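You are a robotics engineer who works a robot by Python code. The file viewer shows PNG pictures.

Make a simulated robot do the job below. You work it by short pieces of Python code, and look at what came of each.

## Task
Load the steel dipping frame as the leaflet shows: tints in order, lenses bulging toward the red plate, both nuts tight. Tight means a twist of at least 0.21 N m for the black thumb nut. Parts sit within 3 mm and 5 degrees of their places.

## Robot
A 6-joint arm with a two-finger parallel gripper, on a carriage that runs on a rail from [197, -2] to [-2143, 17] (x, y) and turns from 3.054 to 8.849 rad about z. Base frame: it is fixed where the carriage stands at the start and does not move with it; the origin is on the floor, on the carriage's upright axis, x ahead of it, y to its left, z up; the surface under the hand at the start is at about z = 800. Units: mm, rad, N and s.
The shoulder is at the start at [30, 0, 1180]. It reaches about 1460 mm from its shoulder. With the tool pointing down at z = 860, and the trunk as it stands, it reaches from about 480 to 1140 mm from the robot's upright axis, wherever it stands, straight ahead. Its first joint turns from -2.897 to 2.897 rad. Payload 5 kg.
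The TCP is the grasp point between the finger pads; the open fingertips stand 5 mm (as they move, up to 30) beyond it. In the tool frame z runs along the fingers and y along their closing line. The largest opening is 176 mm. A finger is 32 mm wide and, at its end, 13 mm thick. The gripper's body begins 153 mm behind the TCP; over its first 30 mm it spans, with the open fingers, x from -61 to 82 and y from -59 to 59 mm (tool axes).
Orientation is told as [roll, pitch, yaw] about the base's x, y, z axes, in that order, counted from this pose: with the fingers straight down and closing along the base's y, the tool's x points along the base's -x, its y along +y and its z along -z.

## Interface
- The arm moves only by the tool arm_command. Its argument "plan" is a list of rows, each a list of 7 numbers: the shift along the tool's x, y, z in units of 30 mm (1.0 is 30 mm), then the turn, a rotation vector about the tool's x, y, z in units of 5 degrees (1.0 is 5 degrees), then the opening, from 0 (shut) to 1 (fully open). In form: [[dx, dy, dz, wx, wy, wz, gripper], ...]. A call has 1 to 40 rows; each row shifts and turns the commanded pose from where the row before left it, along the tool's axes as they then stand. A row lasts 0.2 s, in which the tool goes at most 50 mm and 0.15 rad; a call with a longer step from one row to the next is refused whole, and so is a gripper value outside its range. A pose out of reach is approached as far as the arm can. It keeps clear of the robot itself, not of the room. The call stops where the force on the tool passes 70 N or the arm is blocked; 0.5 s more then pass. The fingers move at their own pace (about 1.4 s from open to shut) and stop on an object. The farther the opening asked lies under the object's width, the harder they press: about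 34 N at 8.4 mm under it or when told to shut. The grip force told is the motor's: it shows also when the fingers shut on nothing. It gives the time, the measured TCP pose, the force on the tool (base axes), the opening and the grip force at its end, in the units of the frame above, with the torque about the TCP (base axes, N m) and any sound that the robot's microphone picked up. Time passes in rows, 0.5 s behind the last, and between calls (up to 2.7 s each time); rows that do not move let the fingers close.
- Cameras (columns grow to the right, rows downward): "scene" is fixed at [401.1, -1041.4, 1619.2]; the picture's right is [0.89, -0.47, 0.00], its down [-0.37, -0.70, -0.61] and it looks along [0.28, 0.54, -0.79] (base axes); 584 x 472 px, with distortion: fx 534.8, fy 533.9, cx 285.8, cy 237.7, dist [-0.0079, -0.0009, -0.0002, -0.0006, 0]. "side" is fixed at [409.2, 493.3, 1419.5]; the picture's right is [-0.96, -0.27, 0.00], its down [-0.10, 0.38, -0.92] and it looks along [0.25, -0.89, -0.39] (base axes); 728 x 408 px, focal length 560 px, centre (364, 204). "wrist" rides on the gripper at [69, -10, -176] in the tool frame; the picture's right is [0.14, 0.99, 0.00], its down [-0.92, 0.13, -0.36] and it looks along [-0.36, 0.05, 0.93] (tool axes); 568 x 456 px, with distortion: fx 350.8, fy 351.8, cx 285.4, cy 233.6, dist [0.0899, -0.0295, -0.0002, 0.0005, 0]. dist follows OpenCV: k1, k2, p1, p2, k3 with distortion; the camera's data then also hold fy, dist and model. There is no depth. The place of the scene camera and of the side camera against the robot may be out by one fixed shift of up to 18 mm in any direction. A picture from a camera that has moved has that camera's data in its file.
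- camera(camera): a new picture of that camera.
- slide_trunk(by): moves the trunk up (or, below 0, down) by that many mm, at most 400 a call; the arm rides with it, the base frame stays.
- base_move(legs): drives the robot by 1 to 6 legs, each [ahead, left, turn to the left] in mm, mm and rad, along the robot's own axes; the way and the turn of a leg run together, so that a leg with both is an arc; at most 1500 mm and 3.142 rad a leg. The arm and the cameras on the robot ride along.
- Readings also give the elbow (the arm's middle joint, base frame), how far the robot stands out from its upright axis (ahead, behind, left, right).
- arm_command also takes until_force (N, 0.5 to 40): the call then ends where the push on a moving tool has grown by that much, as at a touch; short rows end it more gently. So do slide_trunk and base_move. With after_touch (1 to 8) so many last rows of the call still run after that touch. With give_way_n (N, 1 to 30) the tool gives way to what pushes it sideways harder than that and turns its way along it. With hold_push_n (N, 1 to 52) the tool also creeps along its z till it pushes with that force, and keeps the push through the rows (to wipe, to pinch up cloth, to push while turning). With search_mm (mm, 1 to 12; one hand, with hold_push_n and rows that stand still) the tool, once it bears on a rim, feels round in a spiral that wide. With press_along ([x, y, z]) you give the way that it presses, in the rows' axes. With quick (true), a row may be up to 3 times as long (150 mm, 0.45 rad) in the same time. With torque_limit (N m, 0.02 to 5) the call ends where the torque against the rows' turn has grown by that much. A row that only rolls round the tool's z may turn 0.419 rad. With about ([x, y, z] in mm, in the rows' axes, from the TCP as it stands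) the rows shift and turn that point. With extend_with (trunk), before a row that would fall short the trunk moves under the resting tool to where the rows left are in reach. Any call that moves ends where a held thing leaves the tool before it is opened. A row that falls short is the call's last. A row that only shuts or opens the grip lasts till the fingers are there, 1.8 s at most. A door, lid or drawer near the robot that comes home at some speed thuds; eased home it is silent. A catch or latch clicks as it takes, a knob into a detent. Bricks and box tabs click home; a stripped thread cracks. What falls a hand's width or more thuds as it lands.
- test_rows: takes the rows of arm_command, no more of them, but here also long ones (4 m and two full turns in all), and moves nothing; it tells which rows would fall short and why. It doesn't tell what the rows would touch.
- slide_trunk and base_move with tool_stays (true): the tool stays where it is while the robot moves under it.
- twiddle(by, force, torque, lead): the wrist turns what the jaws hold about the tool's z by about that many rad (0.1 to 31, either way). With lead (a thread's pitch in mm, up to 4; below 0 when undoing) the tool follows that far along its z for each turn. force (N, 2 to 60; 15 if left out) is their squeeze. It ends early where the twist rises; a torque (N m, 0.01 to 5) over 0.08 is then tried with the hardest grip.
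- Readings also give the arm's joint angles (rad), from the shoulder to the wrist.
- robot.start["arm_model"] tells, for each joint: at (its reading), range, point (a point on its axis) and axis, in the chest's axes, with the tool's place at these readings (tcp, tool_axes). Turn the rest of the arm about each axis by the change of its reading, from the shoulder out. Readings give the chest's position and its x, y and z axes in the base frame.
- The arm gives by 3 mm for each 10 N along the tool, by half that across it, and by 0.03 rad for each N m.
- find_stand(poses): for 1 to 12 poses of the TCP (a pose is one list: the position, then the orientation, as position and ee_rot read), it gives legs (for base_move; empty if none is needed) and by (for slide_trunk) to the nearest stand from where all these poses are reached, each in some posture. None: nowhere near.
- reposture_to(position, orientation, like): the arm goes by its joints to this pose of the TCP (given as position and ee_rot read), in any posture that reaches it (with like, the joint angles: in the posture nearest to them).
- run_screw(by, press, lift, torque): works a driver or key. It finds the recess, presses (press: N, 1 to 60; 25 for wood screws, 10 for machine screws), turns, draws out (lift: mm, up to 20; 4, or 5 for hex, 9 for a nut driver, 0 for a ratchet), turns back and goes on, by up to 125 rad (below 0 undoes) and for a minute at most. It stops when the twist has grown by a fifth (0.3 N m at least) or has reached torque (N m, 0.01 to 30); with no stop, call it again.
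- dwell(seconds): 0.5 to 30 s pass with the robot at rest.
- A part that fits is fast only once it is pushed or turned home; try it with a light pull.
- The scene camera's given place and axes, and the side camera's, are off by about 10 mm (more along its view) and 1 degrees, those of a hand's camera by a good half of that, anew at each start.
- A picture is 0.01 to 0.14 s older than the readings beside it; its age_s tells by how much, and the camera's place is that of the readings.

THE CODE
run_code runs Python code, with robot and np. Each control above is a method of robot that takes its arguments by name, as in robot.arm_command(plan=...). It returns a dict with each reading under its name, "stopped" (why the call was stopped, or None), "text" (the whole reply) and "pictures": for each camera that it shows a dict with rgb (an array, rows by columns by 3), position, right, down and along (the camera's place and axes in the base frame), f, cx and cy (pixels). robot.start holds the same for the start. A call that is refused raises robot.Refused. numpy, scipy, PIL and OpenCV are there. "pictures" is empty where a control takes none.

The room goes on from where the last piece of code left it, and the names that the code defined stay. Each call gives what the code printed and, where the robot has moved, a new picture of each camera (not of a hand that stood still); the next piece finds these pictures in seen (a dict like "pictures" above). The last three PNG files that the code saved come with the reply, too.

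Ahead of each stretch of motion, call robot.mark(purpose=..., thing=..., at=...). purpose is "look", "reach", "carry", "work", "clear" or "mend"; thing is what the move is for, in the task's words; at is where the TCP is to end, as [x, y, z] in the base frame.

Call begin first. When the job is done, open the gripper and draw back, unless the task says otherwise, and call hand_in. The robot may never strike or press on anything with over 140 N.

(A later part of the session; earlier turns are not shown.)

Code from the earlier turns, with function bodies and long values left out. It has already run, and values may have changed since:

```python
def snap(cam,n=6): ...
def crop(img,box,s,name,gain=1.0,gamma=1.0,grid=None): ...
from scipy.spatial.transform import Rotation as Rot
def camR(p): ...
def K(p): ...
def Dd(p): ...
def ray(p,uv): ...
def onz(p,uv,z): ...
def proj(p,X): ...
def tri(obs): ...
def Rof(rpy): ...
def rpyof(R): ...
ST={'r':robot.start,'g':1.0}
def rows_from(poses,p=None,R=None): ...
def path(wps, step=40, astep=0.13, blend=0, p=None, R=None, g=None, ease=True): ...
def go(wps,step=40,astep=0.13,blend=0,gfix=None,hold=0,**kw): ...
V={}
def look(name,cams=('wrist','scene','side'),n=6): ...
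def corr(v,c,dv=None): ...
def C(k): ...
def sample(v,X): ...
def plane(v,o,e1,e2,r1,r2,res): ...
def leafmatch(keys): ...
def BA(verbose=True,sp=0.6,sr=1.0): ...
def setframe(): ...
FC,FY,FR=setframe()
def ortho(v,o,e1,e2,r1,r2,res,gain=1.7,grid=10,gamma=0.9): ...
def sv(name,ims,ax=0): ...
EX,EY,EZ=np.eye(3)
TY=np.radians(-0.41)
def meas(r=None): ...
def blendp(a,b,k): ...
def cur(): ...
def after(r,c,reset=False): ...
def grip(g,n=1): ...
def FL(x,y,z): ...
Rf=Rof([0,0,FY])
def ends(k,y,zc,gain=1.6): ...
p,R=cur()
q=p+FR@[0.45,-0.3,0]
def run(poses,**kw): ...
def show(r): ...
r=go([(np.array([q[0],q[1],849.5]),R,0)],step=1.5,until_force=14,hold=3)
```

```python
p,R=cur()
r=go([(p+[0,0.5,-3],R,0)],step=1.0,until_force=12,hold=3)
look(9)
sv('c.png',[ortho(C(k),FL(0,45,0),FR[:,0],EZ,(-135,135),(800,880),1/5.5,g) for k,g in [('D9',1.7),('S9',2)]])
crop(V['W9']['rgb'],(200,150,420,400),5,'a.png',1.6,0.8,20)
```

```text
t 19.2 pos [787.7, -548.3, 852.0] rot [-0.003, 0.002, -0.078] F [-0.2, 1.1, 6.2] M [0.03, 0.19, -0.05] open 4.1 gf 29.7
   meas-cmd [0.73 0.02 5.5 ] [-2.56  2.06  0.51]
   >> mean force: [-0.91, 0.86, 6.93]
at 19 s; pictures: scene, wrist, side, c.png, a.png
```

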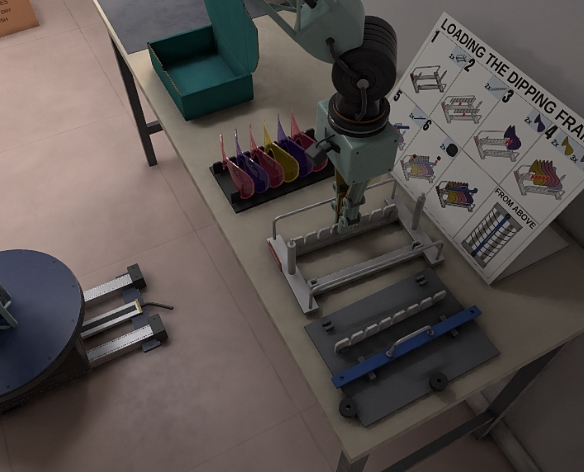

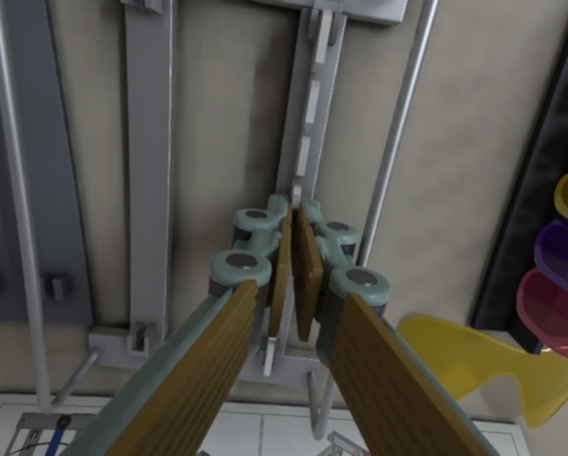

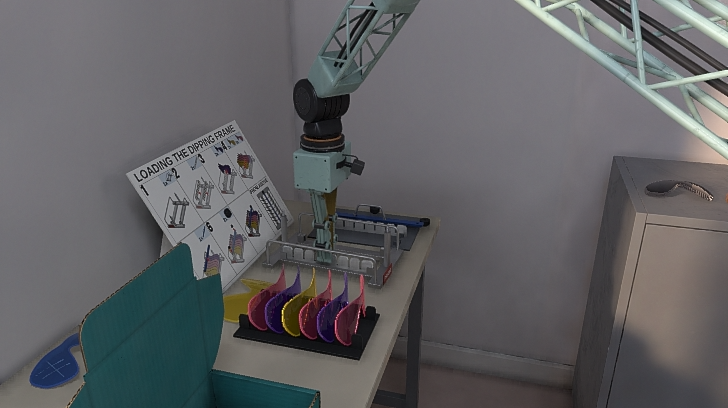

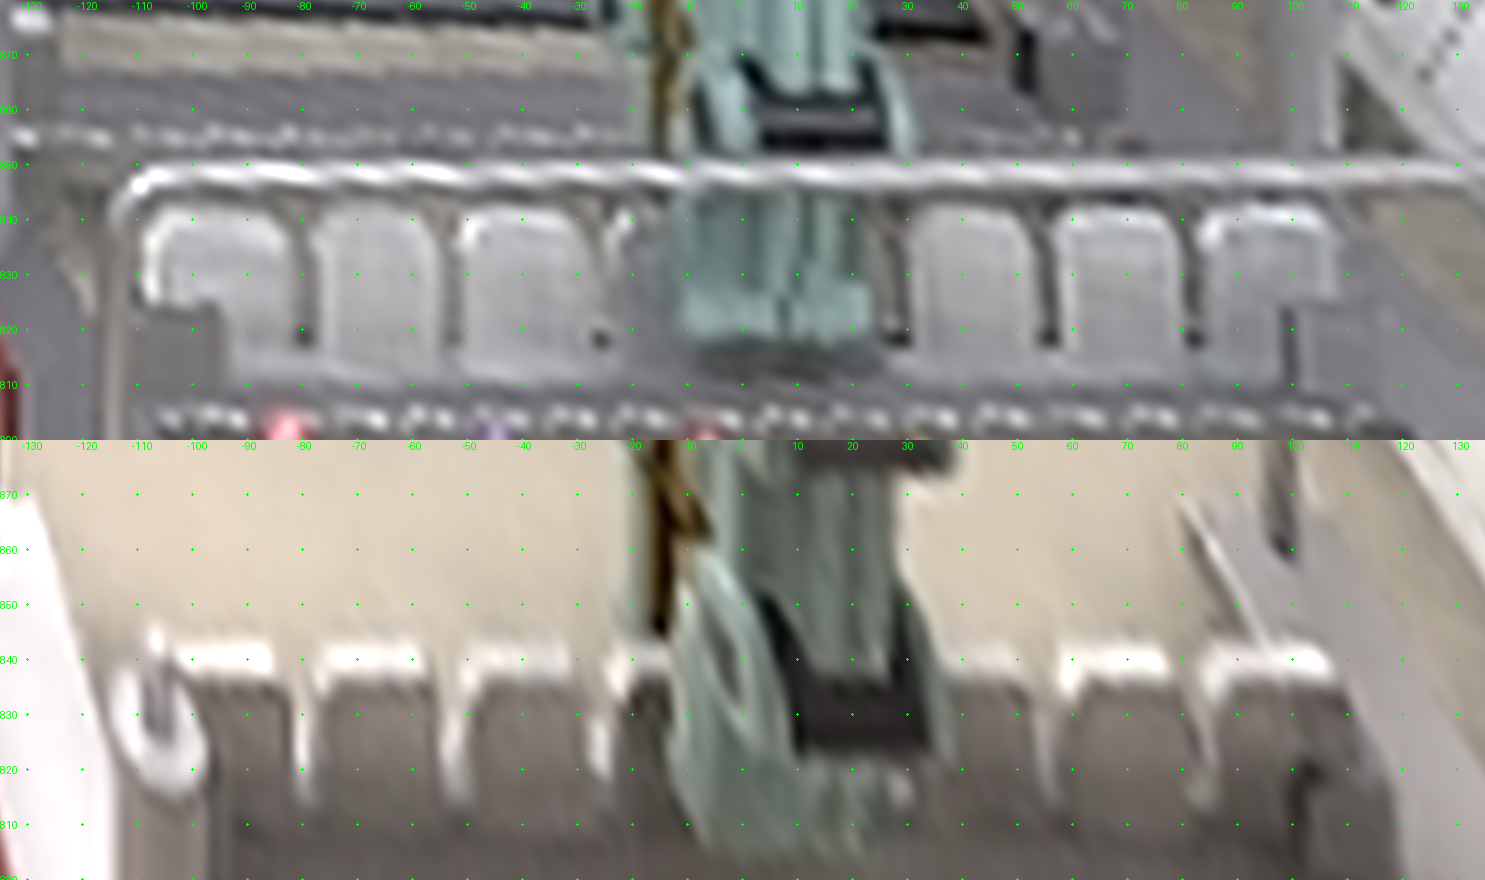

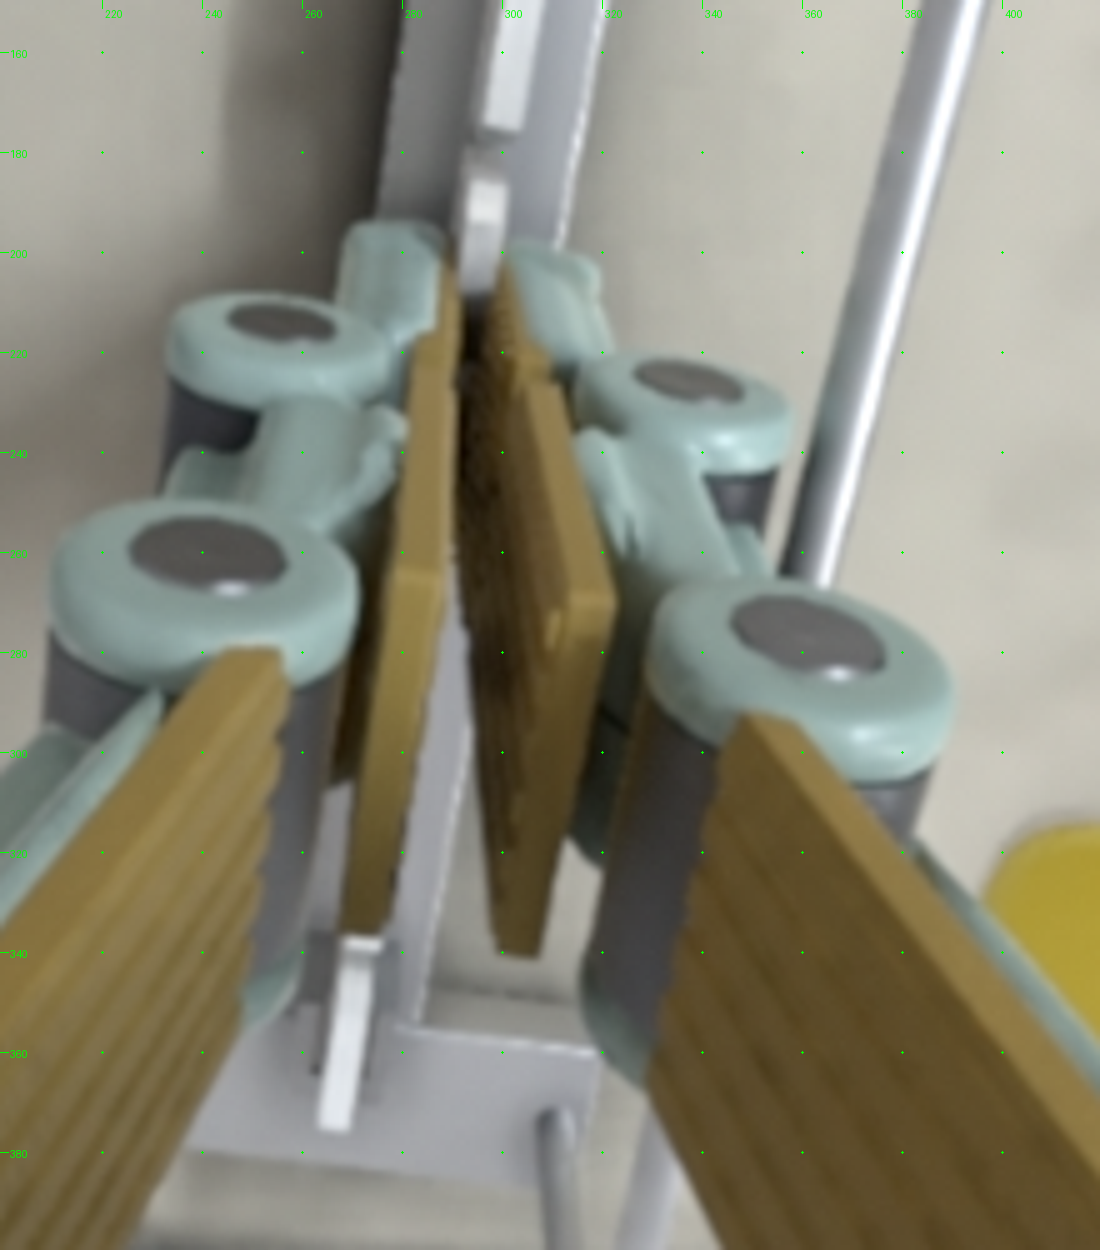

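```python
p,R=cur(); ST['cmd']=(np.array([p[0]+0.4,p[1],849.9]),R); ST['n']=3
robot.mark(purpose='clear',thing='first comb',at=list(FL(0,45,915)))
p,R=cur()
run([(p+[0,0,1.5],R,9/176)]*3)
Rt=Rof([0,0,TY]); pg=np.array([756.0,-751.6,845.5])
robot.mark(purpose='reach',thing='second comb',at=list(pg))
p,R=cur()
go([(p+[0,-0.5,22],R,9/176),(p+[0,-3,78],R,9/176),(pg+[0,0,82],Rt,18/176),(pg+[0,0,26],Rt,18/176)],step=32,blend=15)
look(10)
sv('c.png',[ortho(C('W10'),[0,0,831.5],EX,EY,(635,885),(-780,-720),1/6,1.7)])
```

```text
t 20.2 pos [787.5, -548.9, 849.5] rot [-0.003, 0.002, -0.078] F [0.8, -0.3, 0.7] M [-0.03, 0.02, 0.02] open 7.8 gf 0.0
   meas-cmd [ 0.13 -0.58 -1.9 ] [-2.56  2.06  0.51]
   >> mean force: [-0.56, 0.82, 2.35]
t 23.0 pos [756.7, -752.1, 869.2] rot [-0.001, 0.001, -0.006] F [0.1, 0.2, 0.2] M [-0.03, -0.02, -0.02] open 17.2 gf 0.0
   meas-cmd [ 0.7 -0.5 -2.3] [-0.99  1.01  1.16]
at 23 s; pictures: scene, wrist, side, c.png
```

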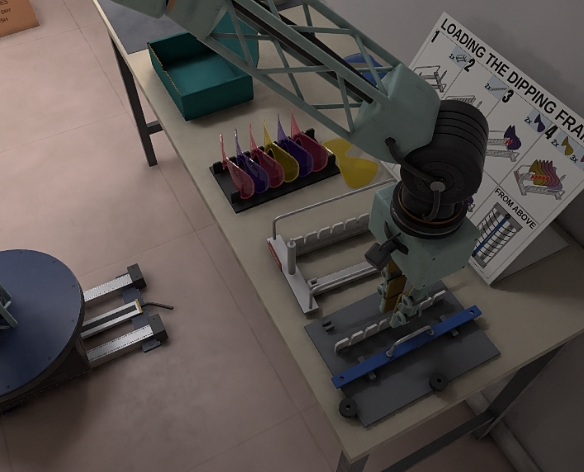

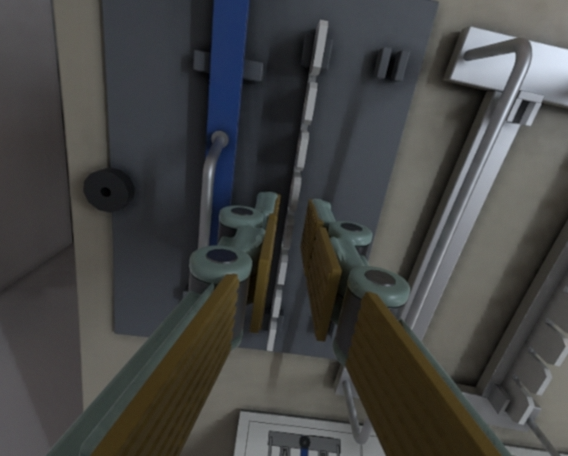

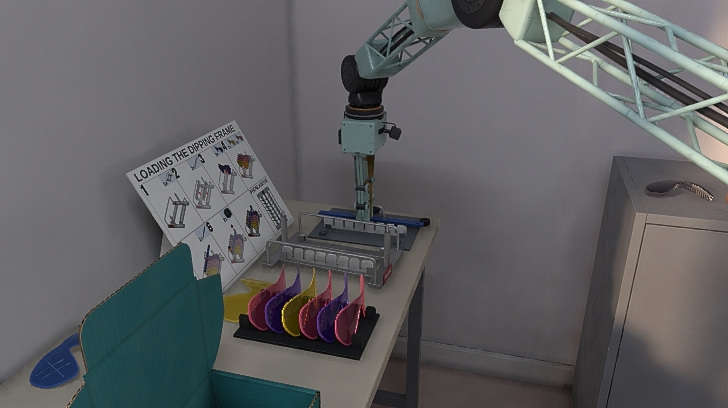

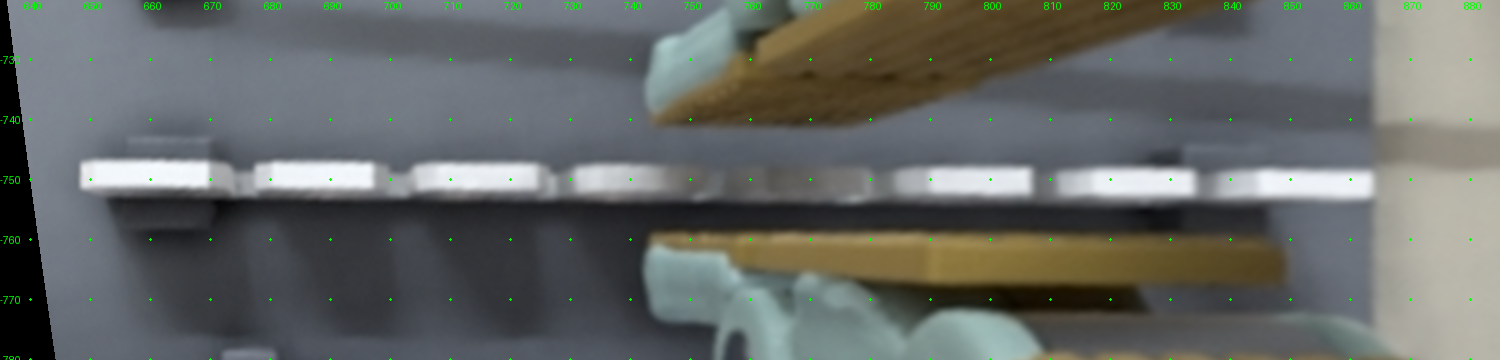

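```python
p,R=cur(); ST['cmd']=(np.array([p[0],p[1],869.5]),R)
r=go([(np.array([756.2,-751.4,845.5]),Rt,14/176)],step=10,until_force=5)
if not r['stopped']:
    r=grip(0)
    if 2<r['opening']<7:
        p,R=cur()
        robot.mark(purpose='carry',thing='second comb',at=list(FL(0,-45,853)))
        go([(p+[0,0,25],R,0),(p+[3,6,88],R,0),(FL(0,-45,935),Rf,0),(FL(0,-45,876),Rf,0)],step=30,blend=14)
        look(11)
        ends('W11',-45,ST['r']['position'][2]-15.5)
        sv('c.png',[ortho(C(k),FL(0,-45,0),FR[:,0],EZ,(-135,135),(800,880),1/5.5,g) for k,g in [('D11',1.7),('S11',2)]])
```

```text
t 24.5 pos [755.7, -750.6, 845.5] rot [-0.003, 0.001, -0.006] F [-0.5, -0.1, 0.0] M [0.03, 0.0, -0.03] open 14.0 gf 0.0
   meas-cmd [-0.5  0.8  0. ] [-2.99  1.02  1.16]
t 25.4 pos [756.0, -750.9, 845.3] rot [-0.003, 0.001, -0.006] F [-0.3, -0.5, 0.1] M [-0.01, -0.03, 0.02] open 3.9 gf 30.2
   meas-cmd [-0.12  0.37 -0.2 ] [-2.49  0.85  0.96]
   >> mean force: [-0.11, 0.15, 0.33]
t 27.8 pos [780.0, -638.2, 876.8] rot [0.003, 0.002, -0.077] F [0.4, -0.4, 0.5] M [-0.02, 0.01, -0.02] open 3.9 gf 29.8
   meas-cmd [0.56 0.2  0.8 ] [3.15 1.76 1.92]
at 28 s; pictures: scene, wrist, side, a.png, c.png
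```

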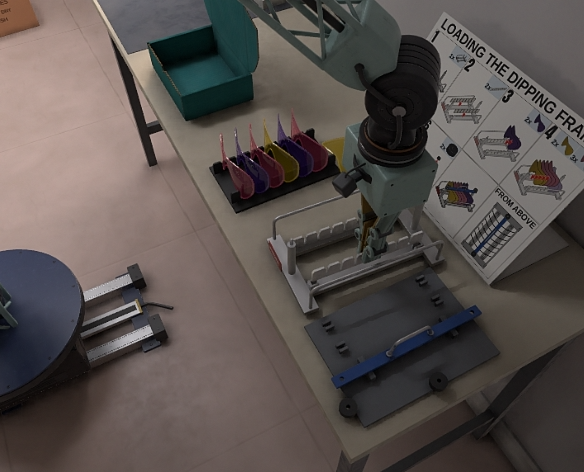

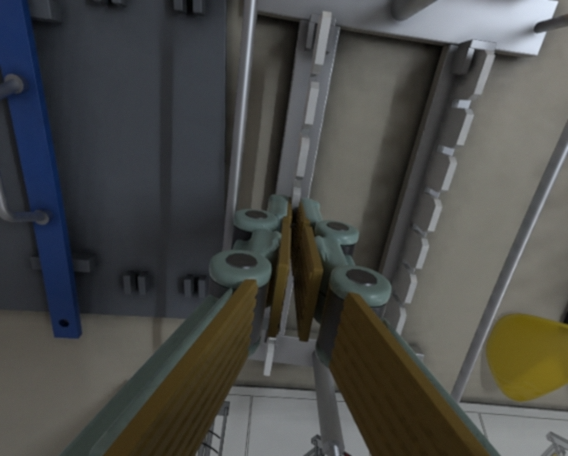

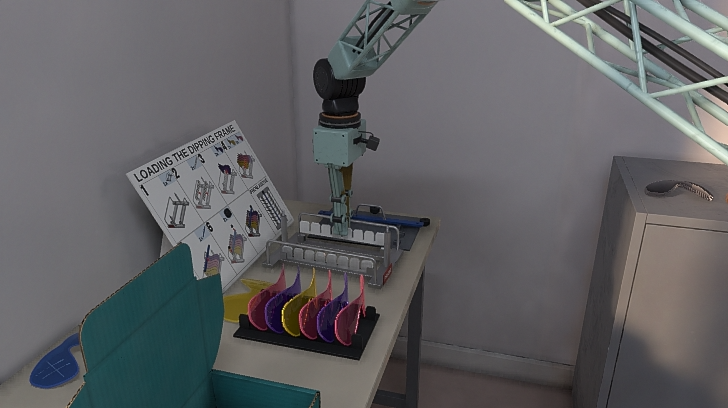

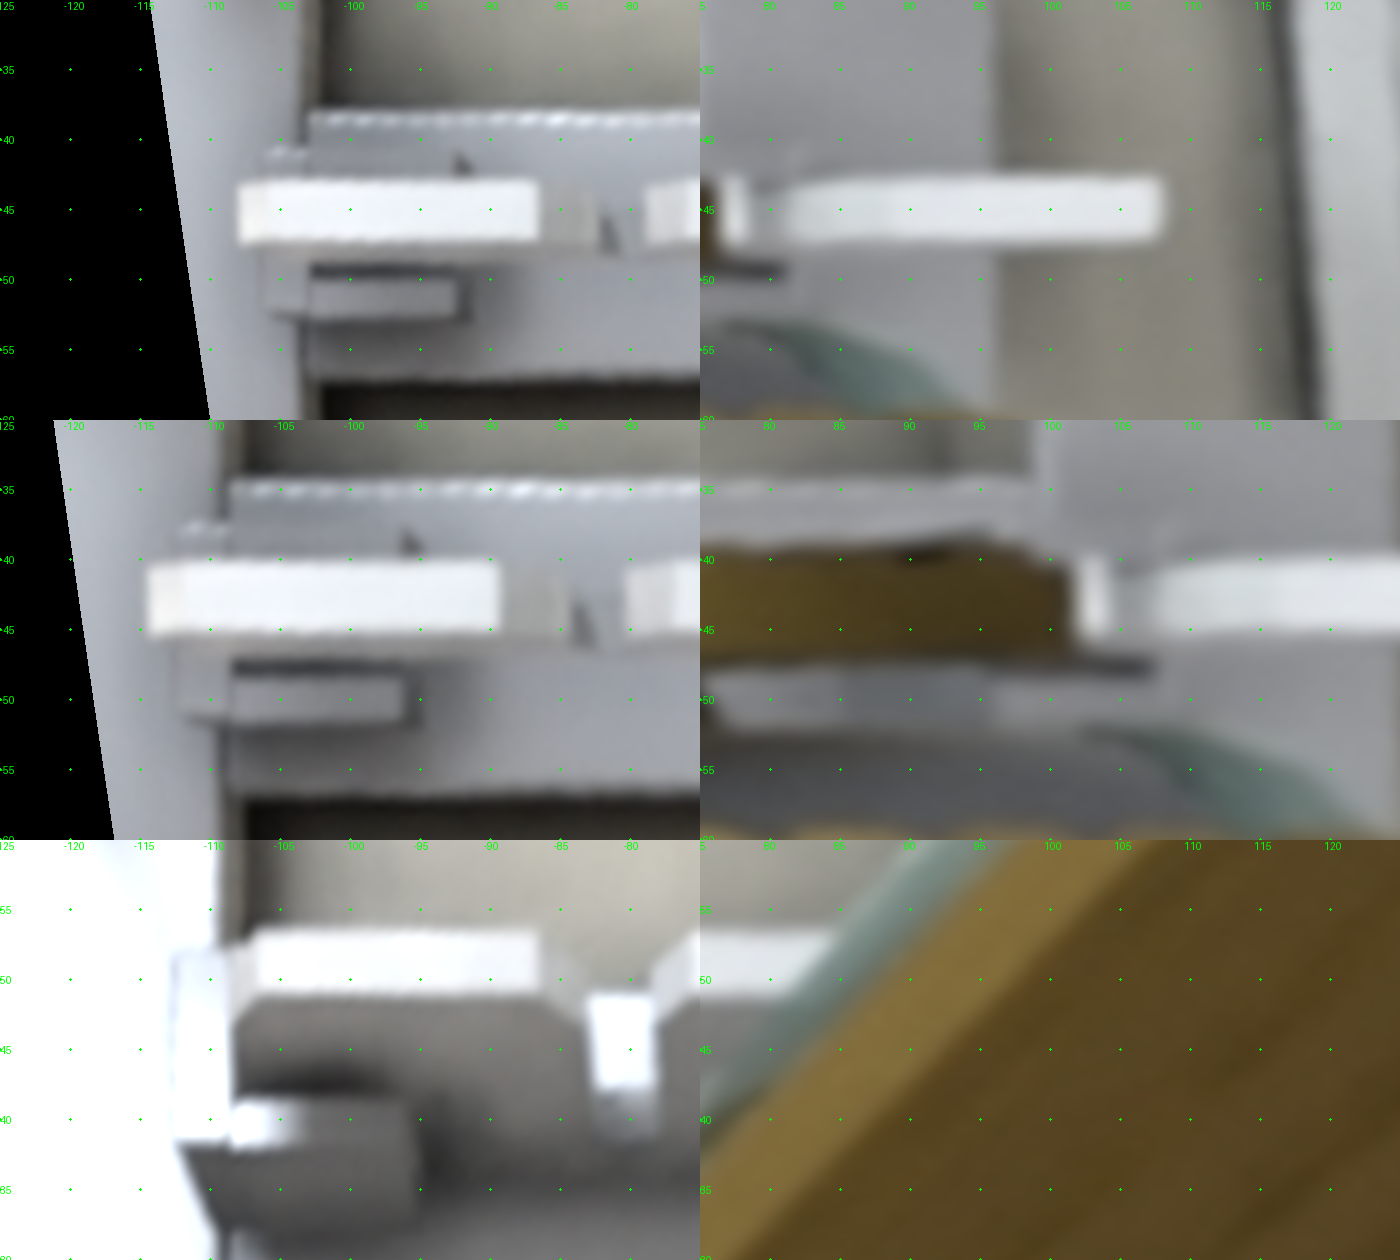

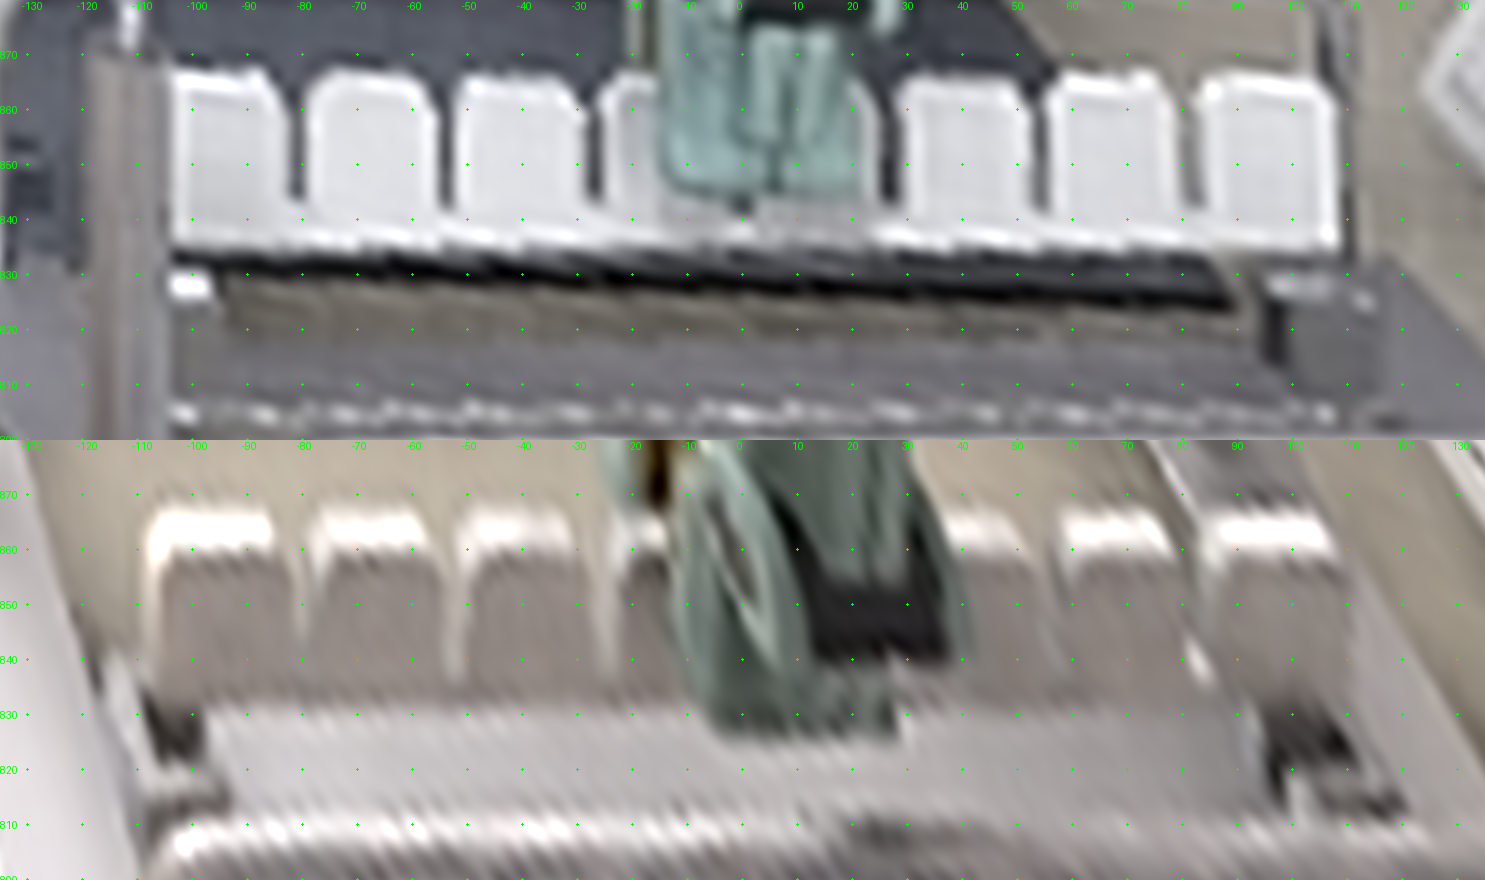

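```python
p,R=cur(); q=p+FR@[-0.5,0.4,0]
r=go([(q+[0,0,-3],R,0),(np.array([q[0],q[1],849.5]),R,0)],step=3,until_force=9,hold=2)
look(12)
sv('c.png',[ortho(C(k),FL(0,-45,0),FR[:,0],EZ,(-135,135),(800,880),1/5.5,g) for k,g in [('D12',1.7),('S12',2)]])
crop(V['W12']['rgb'],(180,0,420,400),3.6,'a.png',1.6,0.8,20)
```

```text
t 29.9 pos [779.0, -638.1, 859.8] rot [0.0, 0.009, -0.079] F [0.1, 0.1, -0.1] M [-0.03, -0.01, 0.0] open 3.9 gf 29.7
   meas-cmd [-0.05 -0.16  0.  ] [ 0.32  8.75 -0.31]
   >> stopped in row 8: the force on the tool changed by as much as was asked; the commanded pose now lies on the row's line, as far along as the tool got
at 30 s; pictures: scene, wrist, side, c.png, a.png
```

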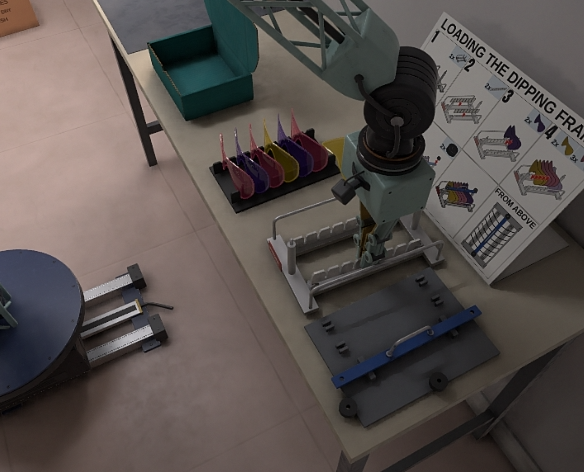

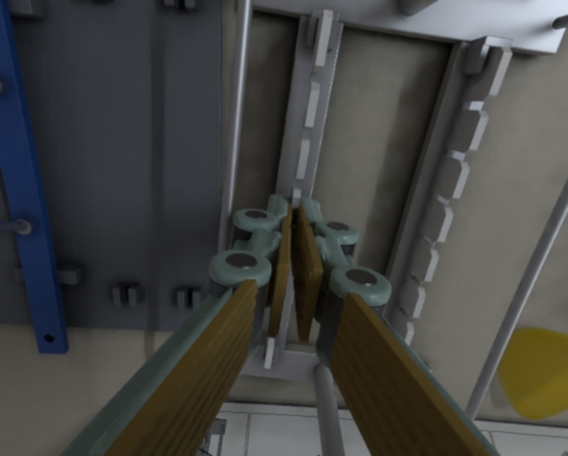

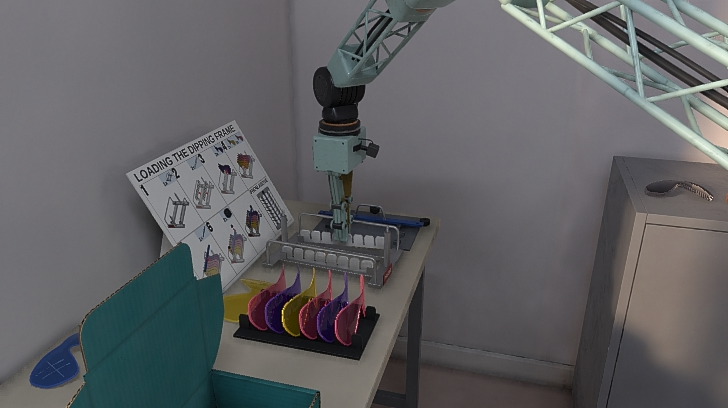

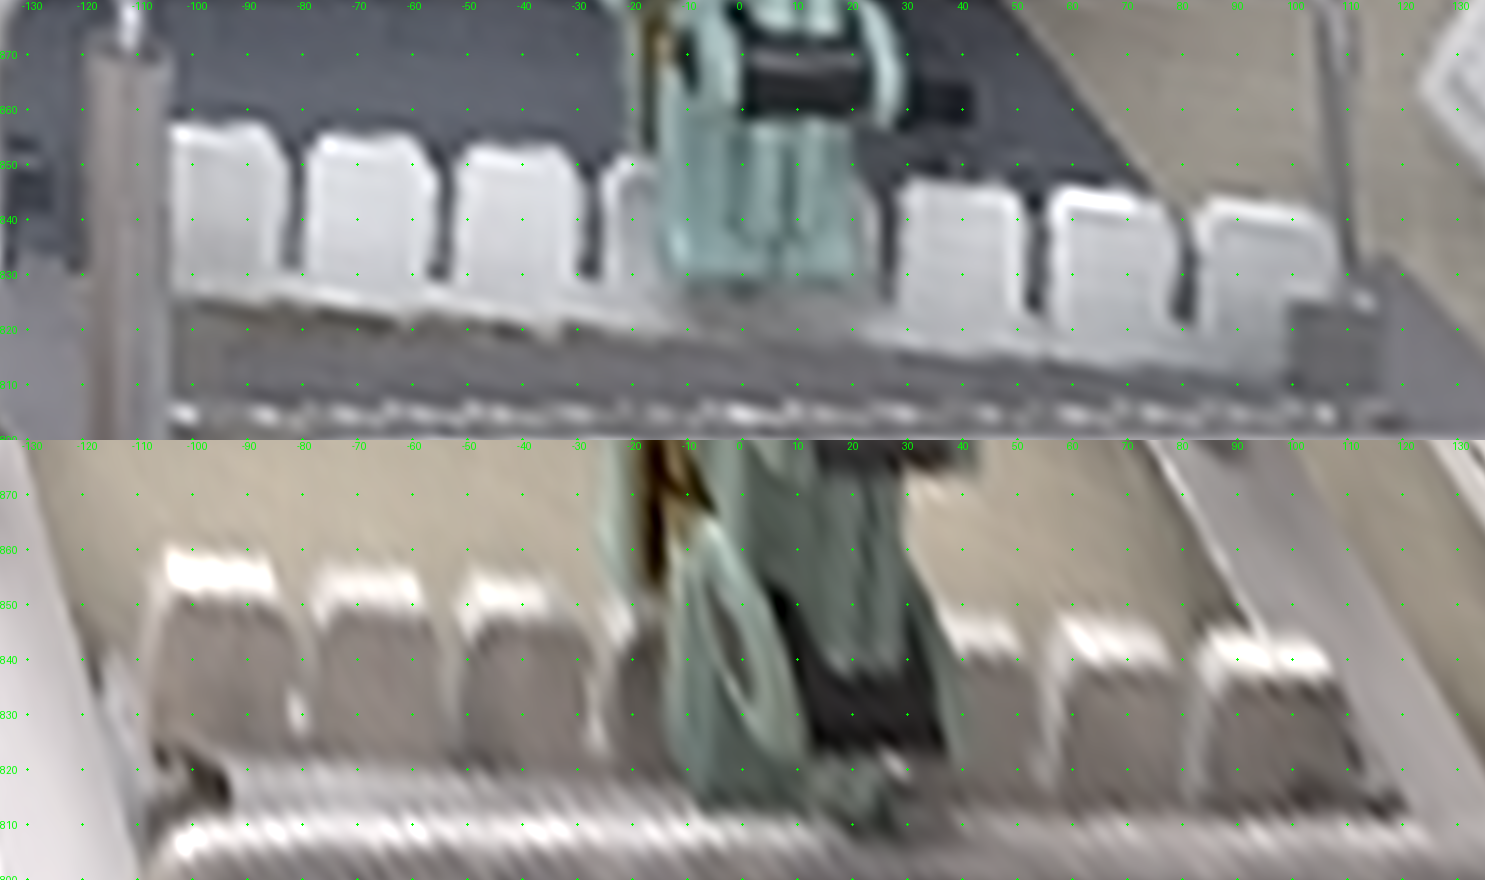

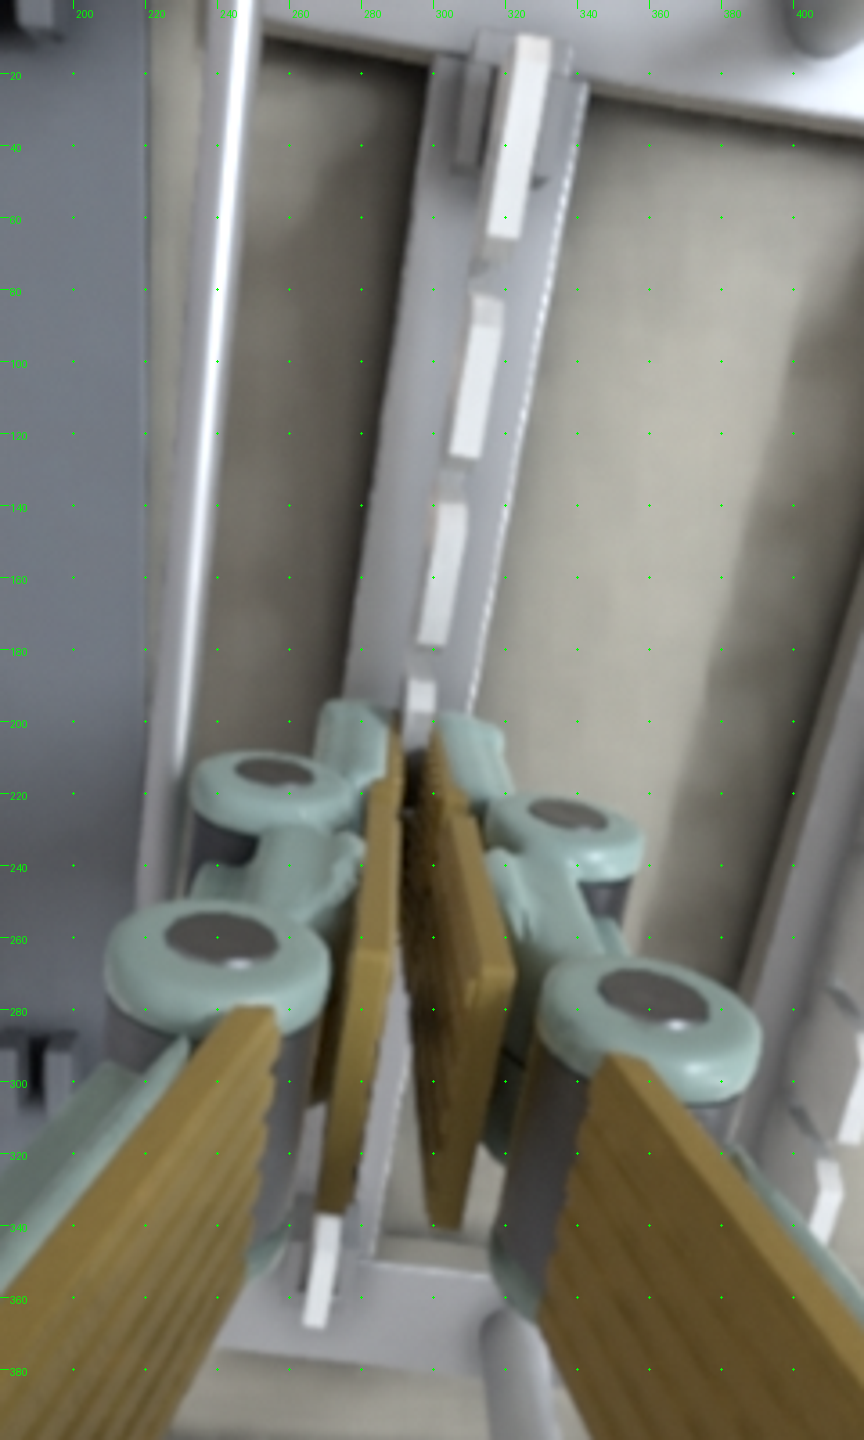

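```python
robot.mark(purpose='mend',thing='second comb',at=list(FL(-1,-45,852)))
p,R=cur(); print(p,rpyof(R)*1000)
r=go([(p+FR@[2.0,0,0.3],R,0)],step=0.7,until_force=4,hold=2)
look(13)
sv('c.png',[ortho(C(k),FL(0,-45,0),FR[:,0],EZ,(-135,135),(800,880),1/5.5,g) for k,g in [('D13',1.7),('S13',2)]])
crop(V['W13']['rgb'],(280,0,360,80),12,'a.png',1.6,0.8,20)
crop(V['W12']['rgb'],(280,0,360,80),12,'b.png',1.6,0.8,20)
```

```text
[ 779.05 -637.94  859.8 ] [  0.37   0.25 -78.69]
t 31.4 pos [779.7, -638.2, 860.3] rot [-0.004, 0.0, -0.078] F [-1.1, 0.3, -1.0] M [0.0, -0.02, 0.01] open 3.9 gf 29.6
   meas-cmd [-1.34 -0.1   0.2 ] [-4.38  0.09  0.69]
   >> mean force: [-0.88, 0.34, -1.03]
at 31 s; pictures: scene, wrist, side, c.png, a.png, b.png
```

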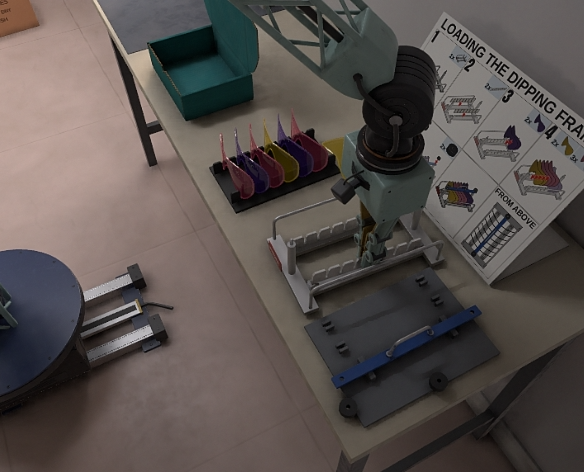

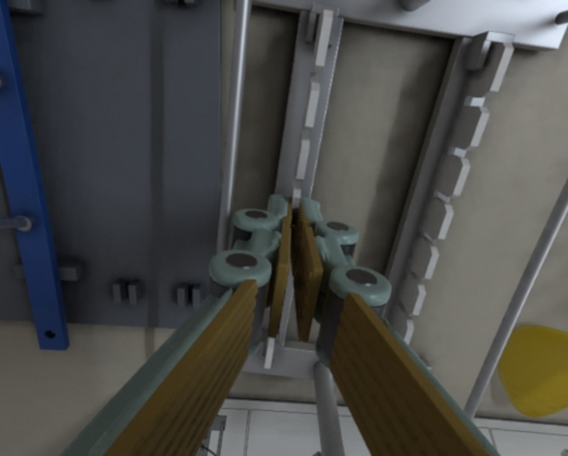

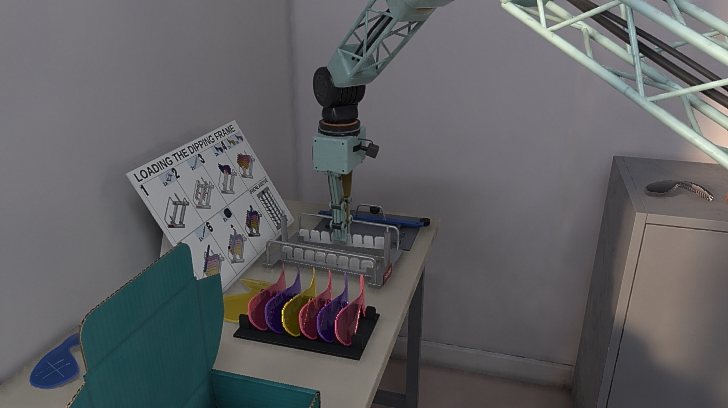

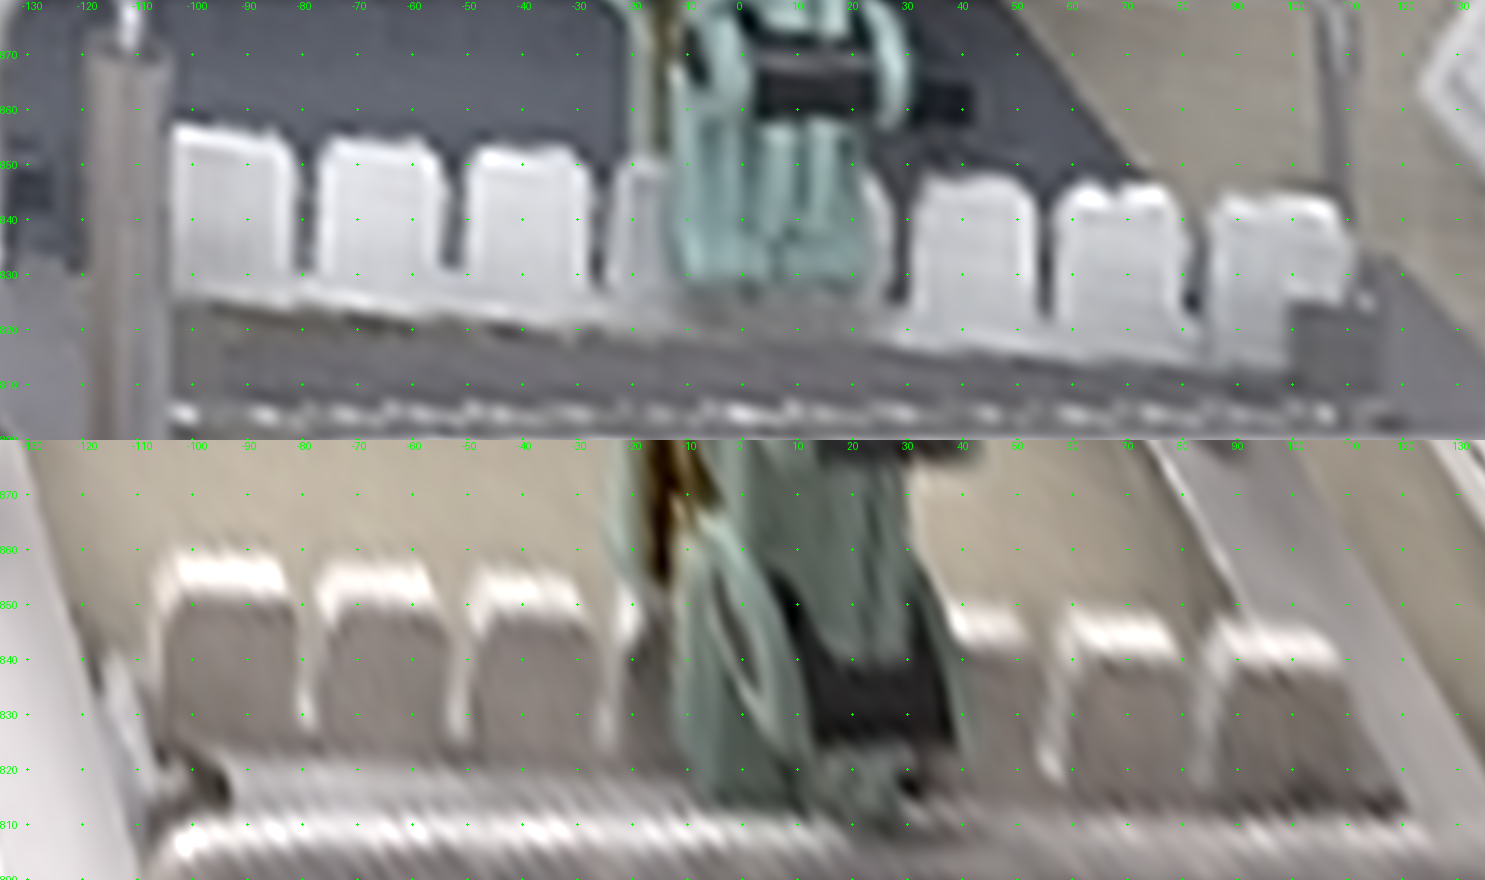

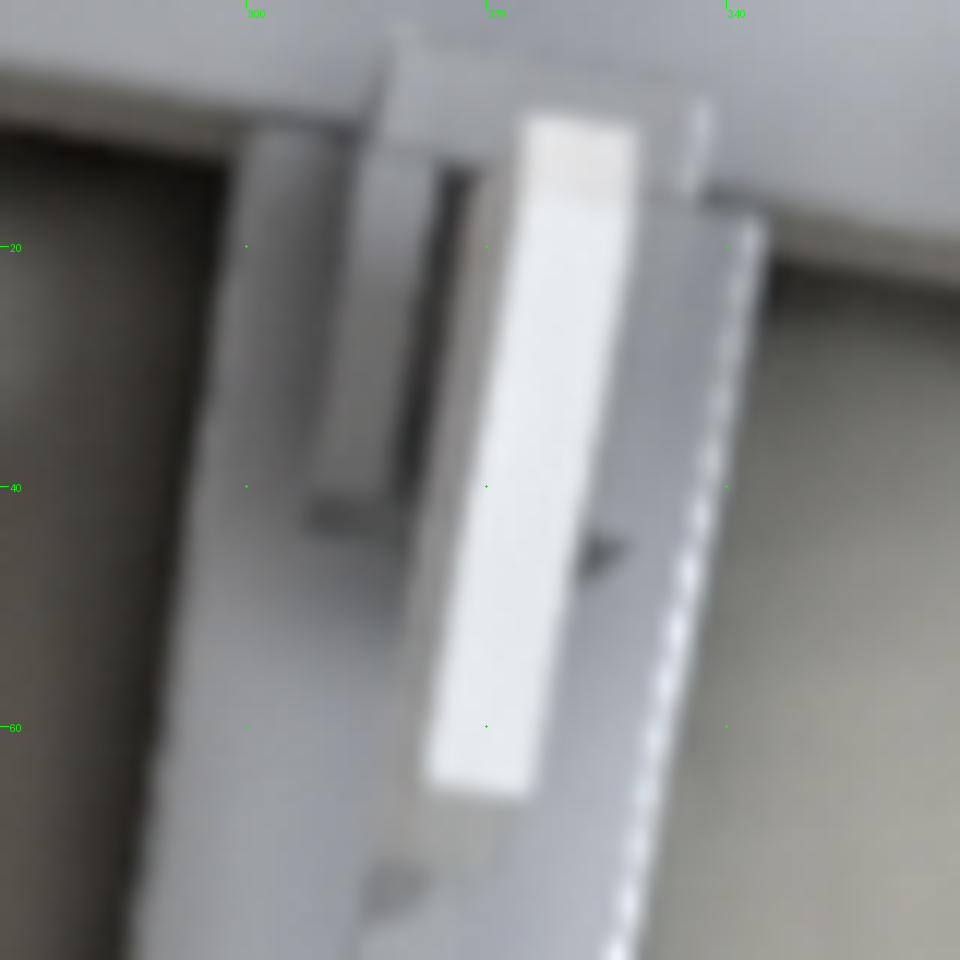

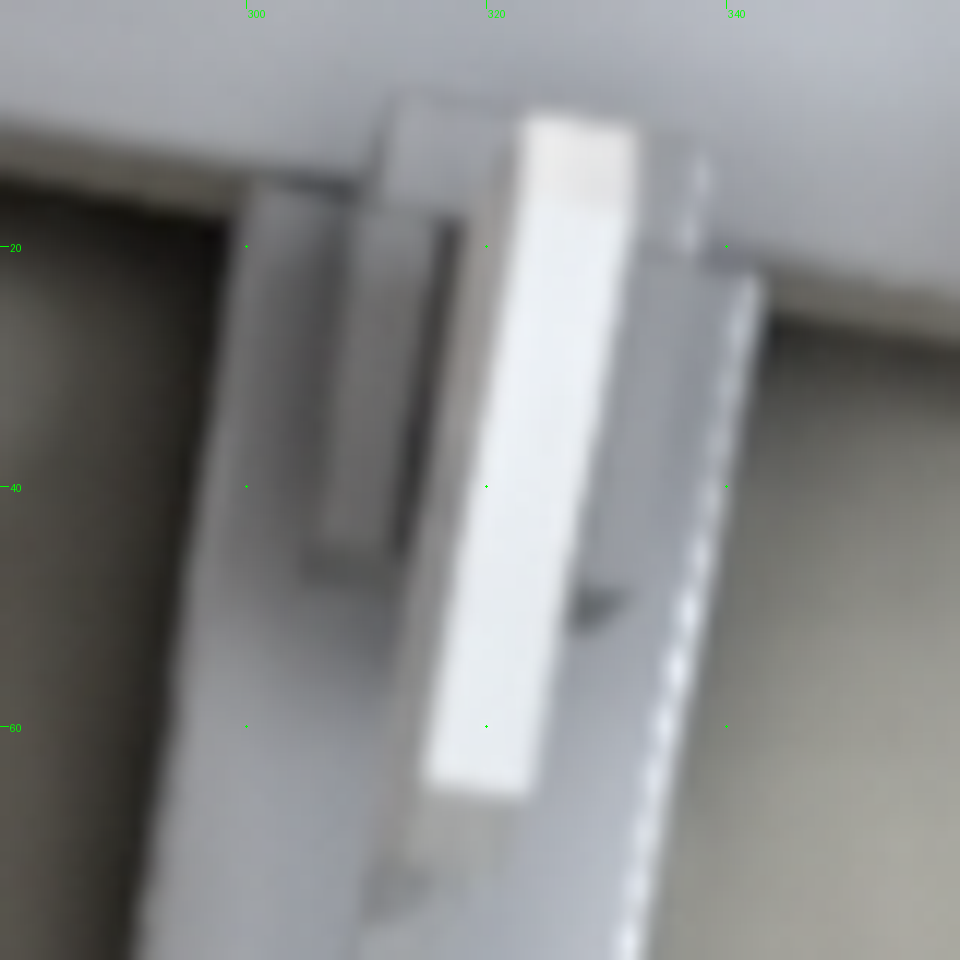

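```python
p,R=cur(); c=p+R@[0,0,40.5]
R2=Rot.from_rotvec(FR[:,1]*np.radians(-3.6)).as_matrix()@R
p2=c+FR@[0.1,0,-8.3]-R2@[0,0,40.5]
r=go([(p2,R2,0),(p2+[0,0,-4],R2,0)],step=2,astep=0.015,until_force=14,hold=2)
look(14)
sv('c.png',[ortho(C(k),FL(0,-45,0),FR[:,0],EZ,(-135,135),(800,880),1/5.5,g) for k,g in [('D14',1.7),('S14',2)]])
crop(V['W14']['rgb'],(180,0,420,400),3.6,'a.png',1.6,0.8,20)
```

```text
t 33.5 pos [777.8, -637.1, 851.5] rot [0.0, -0.069, -0.079] F [-1.9, 2.8, 8.1] M [0.06, -0.17, 0.03] open 3.9 gf 30.0
   meas-cmd [-0.54  0.82  3.74] [ 0.02 -6.39 -0.42]
   >> mean force: [-2.57, 2.39, 8.27]
at 34 s; pictures: scene, wrist, side, c.png, a.png
```

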